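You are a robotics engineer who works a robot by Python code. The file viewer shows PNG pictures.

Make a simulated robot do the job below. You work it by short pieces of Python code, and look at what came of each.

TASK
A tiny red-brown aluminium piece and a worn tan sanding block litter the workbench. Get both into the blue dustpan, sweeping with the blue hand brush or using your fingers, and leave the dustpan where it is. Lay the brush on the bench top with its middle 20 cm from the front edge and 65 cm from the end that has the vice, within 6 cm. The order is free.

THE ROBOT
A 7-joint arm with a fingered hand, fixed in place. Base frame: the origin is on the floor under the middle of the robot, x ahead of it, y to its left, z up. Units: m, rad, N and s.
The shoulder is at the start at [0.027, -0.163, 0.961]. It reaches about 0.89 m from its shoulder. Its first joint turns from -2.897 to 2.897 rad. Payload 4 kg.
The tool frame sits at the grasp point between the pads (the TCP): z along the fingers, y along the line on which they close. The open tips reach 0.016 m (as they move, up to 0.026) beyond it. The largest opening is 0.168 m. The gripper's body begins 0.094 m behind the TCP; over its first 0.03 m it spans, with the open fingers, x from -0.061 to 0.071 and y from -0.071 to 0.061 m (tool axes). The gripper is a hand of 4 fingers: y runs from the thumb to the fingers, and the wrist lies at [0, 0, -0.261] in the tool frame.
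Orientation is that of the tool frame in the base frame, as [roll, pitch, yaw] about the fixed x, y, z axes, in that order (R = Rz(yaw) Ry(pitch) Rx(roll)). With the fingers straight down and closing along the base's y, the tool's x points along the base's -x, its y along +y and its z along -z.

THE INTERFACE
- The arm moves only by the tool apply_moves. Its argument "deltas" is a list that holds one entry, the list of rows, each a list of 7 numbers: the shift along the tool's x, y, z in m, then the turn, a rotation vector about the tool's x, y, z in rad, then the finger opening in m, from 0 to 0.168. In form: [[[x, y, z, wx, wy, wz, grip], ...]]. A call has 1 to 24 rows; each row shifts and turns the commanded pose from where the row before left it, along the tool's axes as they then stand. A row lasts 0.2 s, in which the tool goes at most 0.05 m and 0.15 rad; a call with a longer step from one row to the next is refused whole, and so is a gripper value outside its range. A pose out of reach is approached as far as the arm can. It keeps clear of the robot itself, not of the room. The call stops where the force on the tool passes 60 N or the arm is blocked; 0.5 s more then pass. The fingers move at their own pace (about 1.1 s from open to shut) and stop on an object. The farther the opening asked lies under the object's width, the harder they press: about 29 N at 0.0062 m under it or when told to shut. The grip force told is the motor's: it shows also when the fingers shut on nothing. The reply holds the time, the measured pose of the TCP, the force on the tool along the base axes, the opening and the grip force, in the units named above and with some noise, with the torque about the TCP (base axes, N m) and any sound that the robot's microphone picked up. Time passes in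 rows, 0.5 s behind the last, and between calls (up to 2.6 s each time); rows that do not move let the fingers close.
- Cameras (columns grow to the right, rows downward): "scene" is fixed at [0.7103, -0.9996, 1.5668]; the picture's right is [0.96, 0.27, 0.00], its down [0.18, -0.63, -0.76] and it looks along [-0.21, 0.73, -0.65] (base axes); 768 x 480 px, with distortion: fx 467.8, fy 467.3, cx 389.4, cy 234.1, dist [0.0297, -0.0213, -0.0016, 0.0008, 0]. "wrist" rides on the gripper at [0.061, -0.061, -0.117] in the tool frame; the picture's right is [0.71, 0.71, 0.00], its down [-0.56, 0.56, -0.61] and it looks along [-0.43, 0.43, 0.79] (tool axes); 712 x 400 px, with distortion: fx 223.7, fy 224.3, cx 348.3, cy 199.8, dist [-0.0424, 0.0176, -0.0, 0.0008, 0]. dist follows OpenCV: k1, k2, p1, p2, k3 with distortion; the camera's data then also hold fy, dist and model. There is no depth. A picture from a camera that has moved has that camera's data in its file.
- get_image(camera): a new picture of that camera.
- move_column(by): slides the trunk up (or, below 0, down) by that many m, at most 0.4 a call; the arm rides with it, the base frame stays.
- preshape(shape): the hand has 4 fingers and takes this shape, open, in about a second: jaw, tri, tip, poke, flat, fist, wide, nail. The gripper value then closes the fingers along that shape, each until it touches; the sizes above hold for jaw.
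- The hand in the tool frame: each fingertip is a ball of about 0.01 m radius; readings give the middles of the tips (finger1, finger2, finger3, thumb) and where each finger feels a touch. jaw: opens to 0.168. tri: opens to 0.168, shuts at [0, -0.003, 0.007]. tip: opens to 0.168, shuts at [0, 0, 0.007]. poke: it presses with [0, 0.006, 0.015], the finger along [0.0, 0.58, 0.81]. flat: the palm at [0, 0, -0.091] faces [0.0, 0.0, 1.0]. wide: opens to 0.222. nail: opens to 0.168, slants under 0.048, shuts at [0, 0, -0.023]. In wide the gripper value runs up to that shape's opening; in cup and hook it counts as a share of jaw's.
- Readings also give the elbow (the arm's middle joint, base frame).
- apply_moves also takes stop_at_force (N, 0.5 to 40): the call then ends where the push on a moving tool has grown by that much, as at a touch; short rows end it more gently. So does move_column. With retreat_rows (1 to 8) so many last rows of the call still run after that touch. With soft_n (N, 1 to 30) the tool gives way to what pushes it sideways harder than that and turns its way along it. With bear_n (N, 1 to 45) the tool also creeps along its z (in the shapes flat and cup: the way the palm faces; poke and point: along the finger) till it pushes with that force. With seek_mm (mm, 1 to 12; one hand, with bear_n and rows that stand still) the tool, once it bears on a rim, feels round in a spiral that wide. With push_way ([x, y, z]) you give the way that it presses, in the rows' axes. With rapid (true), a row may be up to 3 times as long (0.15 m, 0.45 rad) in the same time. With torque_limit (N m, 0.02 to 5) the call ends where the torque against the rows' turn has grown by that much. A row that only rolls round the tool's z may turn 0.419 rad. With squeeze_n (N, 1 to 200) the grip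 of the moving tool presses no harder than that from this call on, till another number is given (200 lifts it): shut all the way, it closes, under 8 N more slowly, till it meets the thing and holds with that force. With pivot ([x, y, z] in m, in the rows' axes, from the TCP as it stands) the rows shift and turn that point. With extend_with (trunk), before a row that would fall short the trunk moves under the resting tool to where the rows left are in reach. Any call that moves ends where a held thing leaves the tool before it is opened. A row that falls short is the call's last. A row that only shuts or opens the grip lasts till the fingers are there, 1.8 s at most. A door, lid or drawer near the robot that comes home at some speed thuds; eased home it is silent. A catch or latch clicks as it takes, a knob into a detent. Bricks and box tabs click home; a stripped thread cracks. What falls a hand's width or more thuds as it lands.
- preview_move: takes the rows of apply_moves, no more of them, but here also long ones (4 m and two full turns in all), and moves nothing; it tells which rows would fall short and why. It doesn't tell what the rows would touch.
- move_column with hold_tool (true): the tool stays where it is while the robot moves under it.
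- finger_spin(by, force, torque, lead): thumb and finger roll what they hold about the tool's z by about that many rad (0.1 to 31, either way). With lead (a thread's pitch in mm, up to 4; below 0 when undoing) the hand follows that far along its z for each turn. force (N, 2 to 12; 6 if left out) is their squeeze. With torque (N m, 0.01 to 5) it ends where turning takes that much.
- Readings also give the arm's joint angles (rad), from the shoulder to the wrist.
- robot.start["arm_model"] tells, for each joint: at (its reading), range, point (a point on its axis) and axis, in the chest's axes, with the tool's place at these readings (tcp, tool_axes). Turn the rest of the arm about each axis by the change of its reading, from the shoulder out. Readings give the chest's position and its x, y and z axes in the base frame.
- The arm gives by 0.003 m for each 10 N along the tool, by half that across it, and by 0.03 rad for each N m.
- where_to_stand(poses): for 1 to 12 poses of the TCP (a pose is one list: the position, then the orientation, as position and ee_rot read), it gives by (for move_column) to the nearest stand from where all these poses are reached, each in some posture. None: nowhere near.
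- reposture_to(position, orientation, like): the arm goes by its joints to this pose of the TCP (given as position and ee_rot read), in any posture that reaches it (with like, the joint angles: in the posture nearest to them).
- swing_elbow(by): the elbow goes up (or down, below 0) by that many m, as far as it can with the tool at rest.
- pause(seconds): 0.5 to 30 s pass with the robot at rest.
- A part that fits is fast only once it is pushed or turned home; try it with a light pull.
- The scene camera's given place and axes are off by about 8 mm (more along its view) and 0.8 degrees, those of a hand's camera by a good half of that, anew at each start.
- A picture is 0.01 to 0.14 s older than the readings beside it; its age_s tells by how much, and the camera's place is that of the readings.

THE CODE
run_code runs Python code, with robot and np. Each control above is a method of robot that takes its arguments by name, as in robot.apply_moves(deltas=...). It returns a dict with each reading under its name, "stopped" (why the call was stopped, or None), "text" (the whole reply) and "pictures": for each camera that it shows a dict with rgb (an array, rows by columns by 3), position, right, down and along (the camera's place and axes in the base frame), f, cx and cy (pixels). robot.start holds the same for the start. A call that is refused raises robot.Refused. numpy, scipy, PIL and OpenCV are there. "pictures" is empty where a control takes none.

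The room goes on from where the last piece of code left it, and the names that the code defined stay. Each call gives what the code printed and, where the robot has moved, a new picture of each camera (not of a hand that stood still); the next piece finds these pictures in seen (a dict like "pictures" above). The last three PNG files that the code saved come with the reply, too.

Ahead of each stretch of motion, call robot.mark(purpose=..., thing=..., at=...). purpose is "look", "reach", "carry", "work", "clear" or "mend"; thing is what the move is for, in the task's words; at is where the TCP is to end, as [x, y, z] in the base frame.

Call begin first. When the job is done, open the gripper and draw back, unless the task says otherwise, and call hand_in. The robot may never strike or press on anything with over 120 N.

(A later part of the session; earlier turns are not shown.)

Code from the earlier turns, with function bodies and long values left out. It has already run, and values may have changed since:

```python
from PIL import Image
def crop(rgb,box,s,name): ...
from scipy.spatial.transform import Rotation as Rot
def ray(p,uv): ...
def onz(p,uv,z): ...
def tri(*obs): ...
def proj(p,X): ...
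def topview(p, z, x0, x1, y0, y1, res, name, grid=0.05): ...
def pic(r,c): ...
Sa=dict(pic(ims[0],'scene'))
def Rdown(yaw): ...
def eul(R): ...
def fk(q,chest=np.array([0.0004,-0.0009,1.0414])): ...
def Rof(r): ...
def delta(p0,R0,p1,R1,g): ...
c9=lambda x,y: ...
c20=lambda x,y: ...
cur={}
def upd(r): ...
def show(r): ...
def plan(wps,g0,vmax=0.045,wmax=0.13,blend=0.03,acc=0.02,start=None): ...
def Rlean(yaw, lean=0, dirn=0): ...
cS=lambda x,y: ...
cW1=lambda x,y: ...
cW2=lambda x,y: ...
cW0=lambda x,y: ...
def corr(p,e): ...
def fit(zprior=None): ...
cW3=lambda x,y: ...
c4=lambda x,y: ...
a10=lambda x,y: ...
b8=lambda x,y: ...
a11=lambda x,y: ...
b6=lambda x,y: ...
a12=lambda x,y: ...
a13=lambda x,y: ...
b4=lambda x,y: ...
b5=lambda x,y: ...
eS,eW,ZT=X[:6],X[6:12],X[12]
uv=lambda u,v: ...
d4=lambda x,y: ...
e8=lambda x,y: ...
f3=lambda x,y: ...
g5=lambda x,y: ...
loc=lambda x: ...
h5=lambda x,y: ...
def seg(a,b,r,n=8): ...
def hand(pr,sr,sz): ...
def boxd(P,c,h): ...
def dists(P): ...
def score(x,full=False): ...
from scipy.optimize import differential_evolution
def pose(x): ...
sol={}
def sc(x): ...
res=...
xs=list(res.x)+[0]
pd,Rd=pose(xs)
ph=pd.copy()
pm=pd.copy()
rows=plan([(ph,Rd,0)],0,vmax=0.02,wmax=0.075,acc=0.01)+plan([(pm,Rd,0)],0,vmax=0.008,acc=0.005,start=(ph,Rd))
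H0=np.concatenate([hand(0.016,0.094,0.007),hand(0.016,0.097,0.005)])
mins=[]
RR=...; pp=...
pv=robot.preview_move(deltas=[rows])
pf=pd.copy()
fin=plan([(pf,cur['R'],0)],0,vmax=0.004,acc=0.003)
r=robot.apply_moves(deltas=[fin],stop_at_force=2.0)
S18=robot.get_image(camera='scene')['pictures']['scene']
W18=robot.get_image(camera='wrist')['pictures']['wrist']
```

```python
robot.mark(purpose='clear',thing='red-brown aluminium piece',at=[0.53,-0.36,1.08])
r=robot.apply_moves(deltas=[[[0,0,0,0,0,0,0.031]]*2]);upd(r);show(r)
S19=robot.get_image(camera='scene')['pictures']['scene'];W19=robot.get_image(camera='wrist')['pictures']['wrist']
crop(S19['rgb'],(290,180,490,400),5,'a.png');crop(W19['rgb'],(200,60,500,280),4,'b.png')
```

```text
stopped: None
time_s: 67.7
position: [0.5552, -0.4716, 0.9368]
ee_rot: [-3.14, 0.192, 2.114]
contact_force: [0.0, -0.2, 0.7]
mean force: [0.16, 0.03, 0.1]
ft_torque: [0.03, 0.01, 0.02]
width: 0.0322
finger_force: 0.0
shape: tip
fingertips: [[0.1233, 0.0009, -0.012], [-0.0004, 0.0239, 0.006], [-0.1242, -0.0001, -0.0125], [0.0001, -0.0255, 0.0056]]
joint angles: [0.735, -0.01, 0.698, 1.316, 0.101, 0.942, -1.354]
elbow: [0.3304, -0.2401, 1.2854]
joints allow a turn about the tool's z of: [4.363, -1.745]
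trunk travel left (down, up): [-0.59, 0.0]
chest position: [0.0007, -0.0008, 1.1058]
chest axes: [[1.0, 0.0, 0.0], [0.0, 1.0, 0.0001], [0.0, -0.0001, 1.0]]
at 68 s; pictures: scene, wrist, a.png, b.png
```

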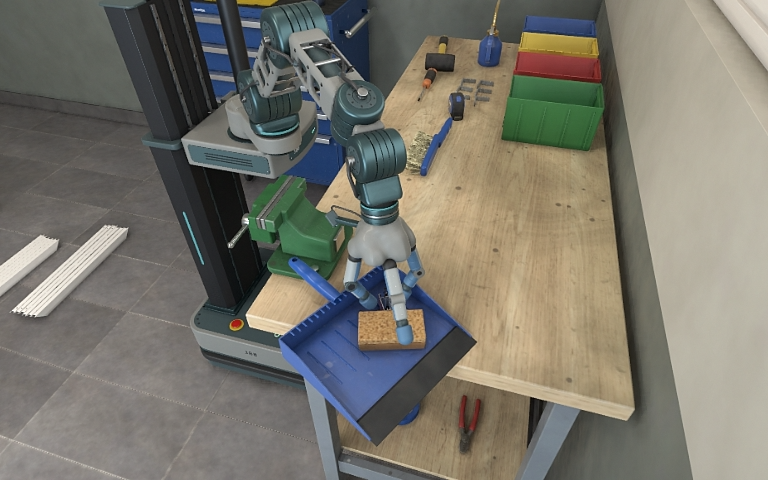

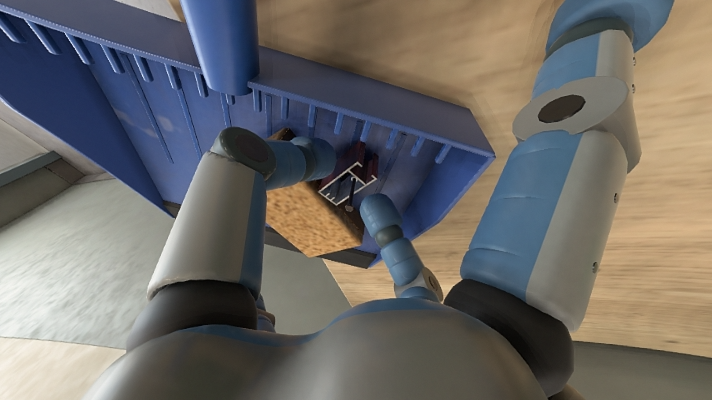

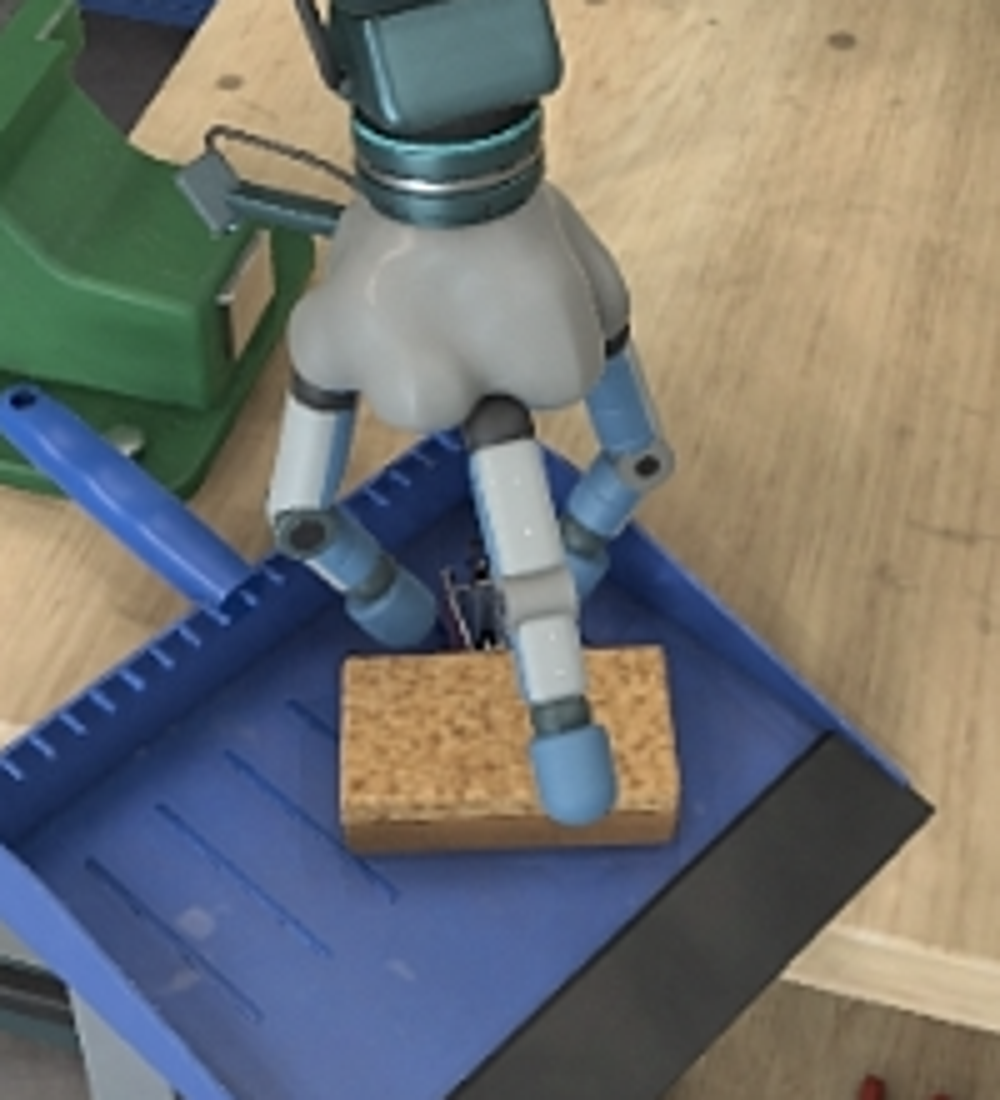

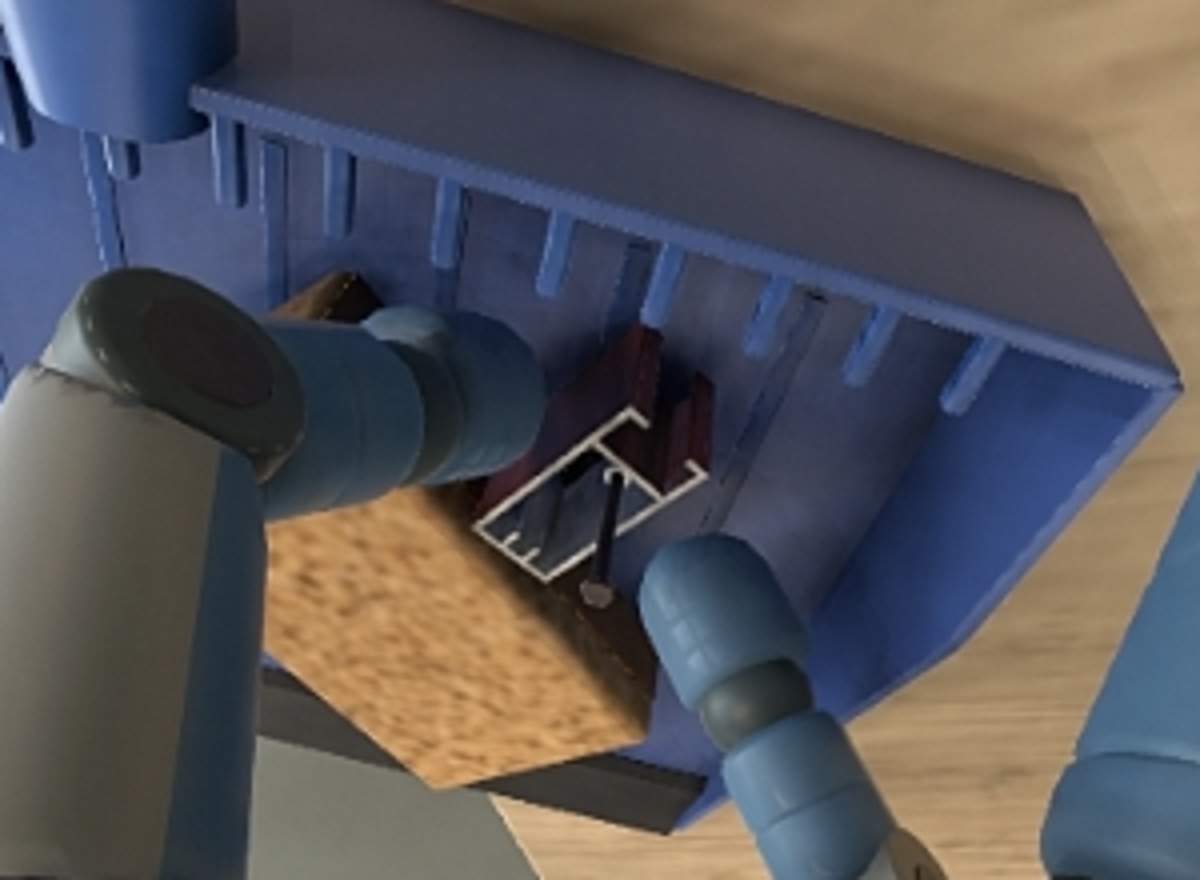

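```python
robot.mark(purpose='clear',thing='red-brown aluminium piece',at=[0.47,-0.34,1.15])
rows=plan([(cur['p']+[0,0,0.05],cur['R'],0.031),(cur['p']+[0,0,0.095],cur['R'],0.04),([0.47,-0.34,1.15],Rlean(-59,4,-45),0.168)],0.031,vmax=0.036,acc=0.008,blend=0.025)
pv=robot.preview_move(deltas=[rows]);print(len(rows),pv['text'])
if 'every row is in reach' in pv['text']:
    r=robot.apply_moves(deltas=[rows]);upd(r);show(r)
    Sf=robot.get_image(camera='scene')['pictures']['scene'];Wf=robot.get_image(camera='wrist')['pictures']['wrist']
    crop(Sf['rgb'],(260,80,520,460),3,'a.png')
    topview(corr(Sf,eS),ZT+0.02,0.3,0.8,-0.15,0.35,0.0006,'b.png')
    d=np.abs(Sf['rgb'].astype(int)-Sa['rgb'].astype(int)).sum(2).clip(0,255).astype(np.uint8)
    Image.fromarray(d).resize((1152,720)).save('c.png')
```

```text
12 every row is in reach
fingertips at the last pose, as now bent (base frame): [[0.407, -0.235, 1.154], [0.492, -0.328, 1.145], [0.533, -0.446, 1.171], [0.449, -0.354, 1.144]]
stopped: None
time_s: 71.3
position: [0.4707, -0.34, 1.1504]
ee_rot: [3.124, 0.067, 2.114]
contact_force: [0.0, -0.1, 1.1]
ft_torque: [0.01, -0.01, 0.01]
width: 0.1675
finger_force: 0.0
shape: tip
fingertips: [[0.1238, 0.0002, -0.0127], [0.0002, 0.0941, 0.007], [-0.1242, -0.0001, -0.0125], [-0.0002, -0.0929, 0.0072]]
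joint angles: [0.63, 0.017, 0.122, 1.401, 0.326, 1.546, -1.517]
elbow: [0.2494, -0.1368, 1.3594]
joints allow a turn about the tool's z of: [4.887, -2.443]
trunk travel left (down, up): [-0.59, 0.0]
chest position: [-0.0003, 0.0002, 1.1046]
chest axes: [[1.0, 0.0, -0.0001], [0.0, 1.0, 0.0], [0.0001, 0.0, 1.0]]
at 71 s; pictures: scene, wrist, a.png, b.png, c.png
```

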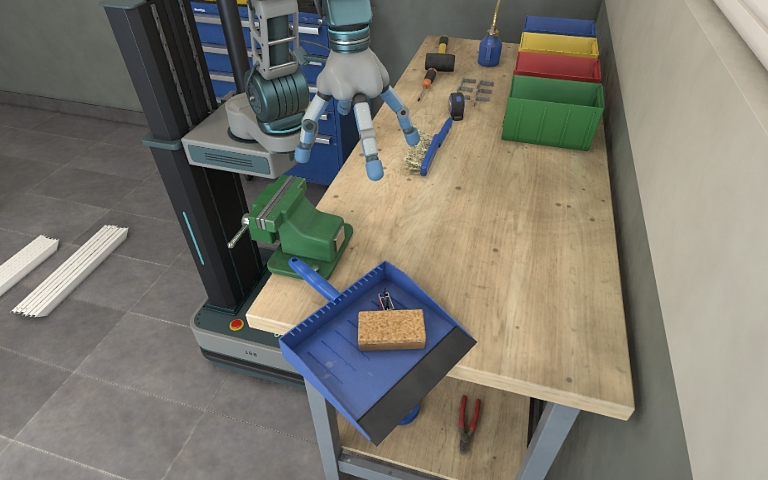

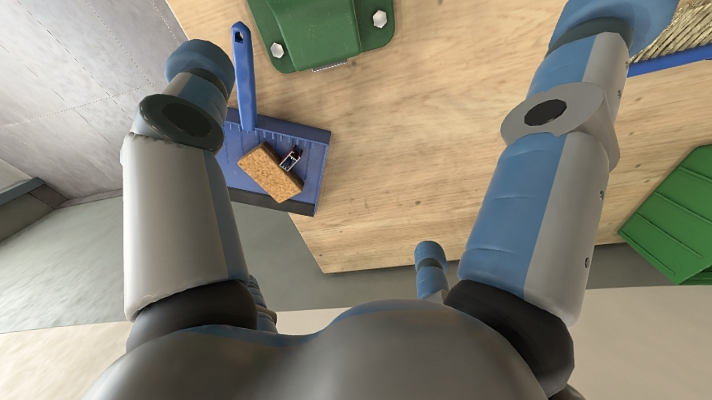

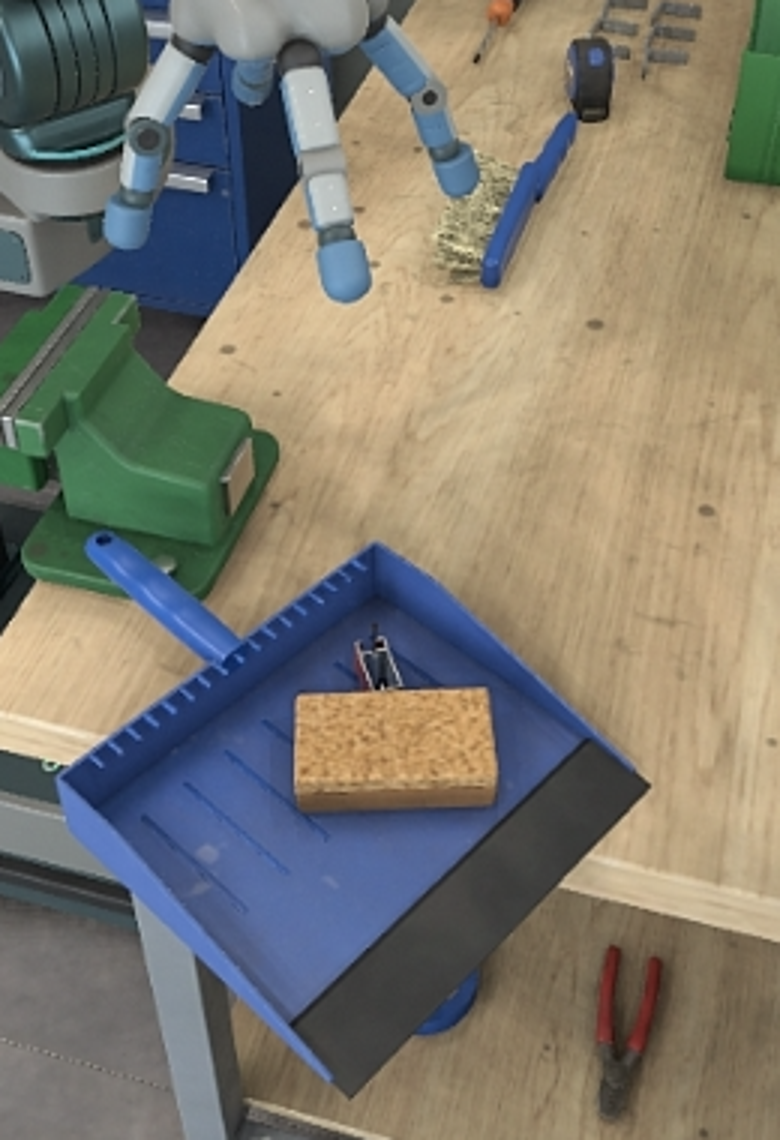

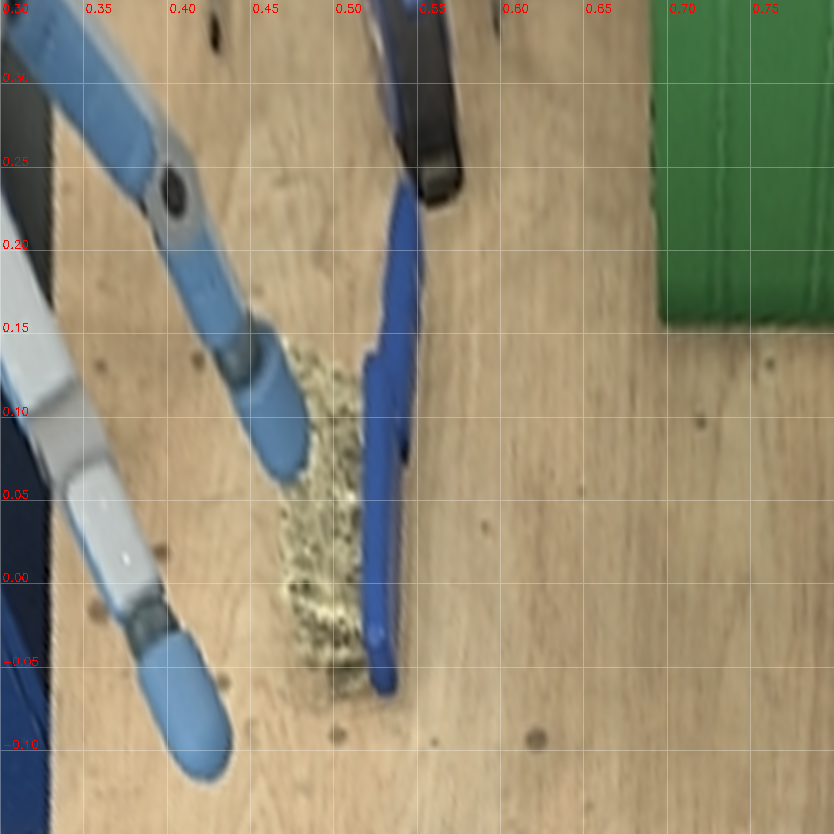

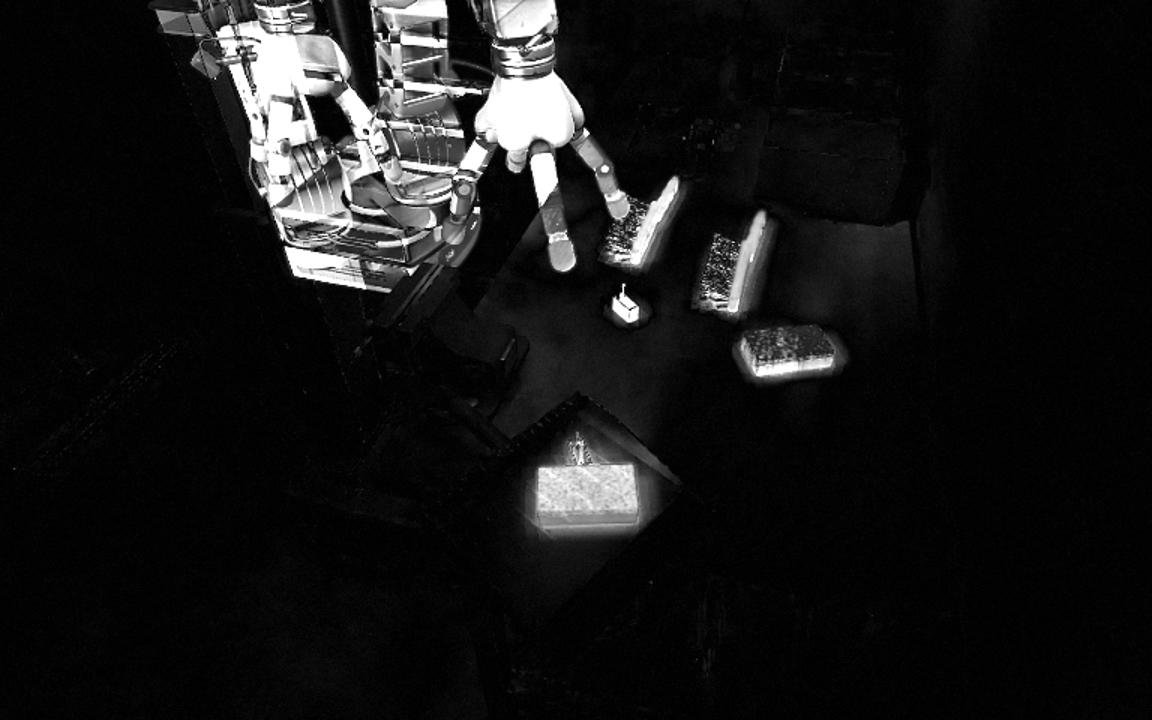

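Request:
hand_in()

```text
Handed in.
```

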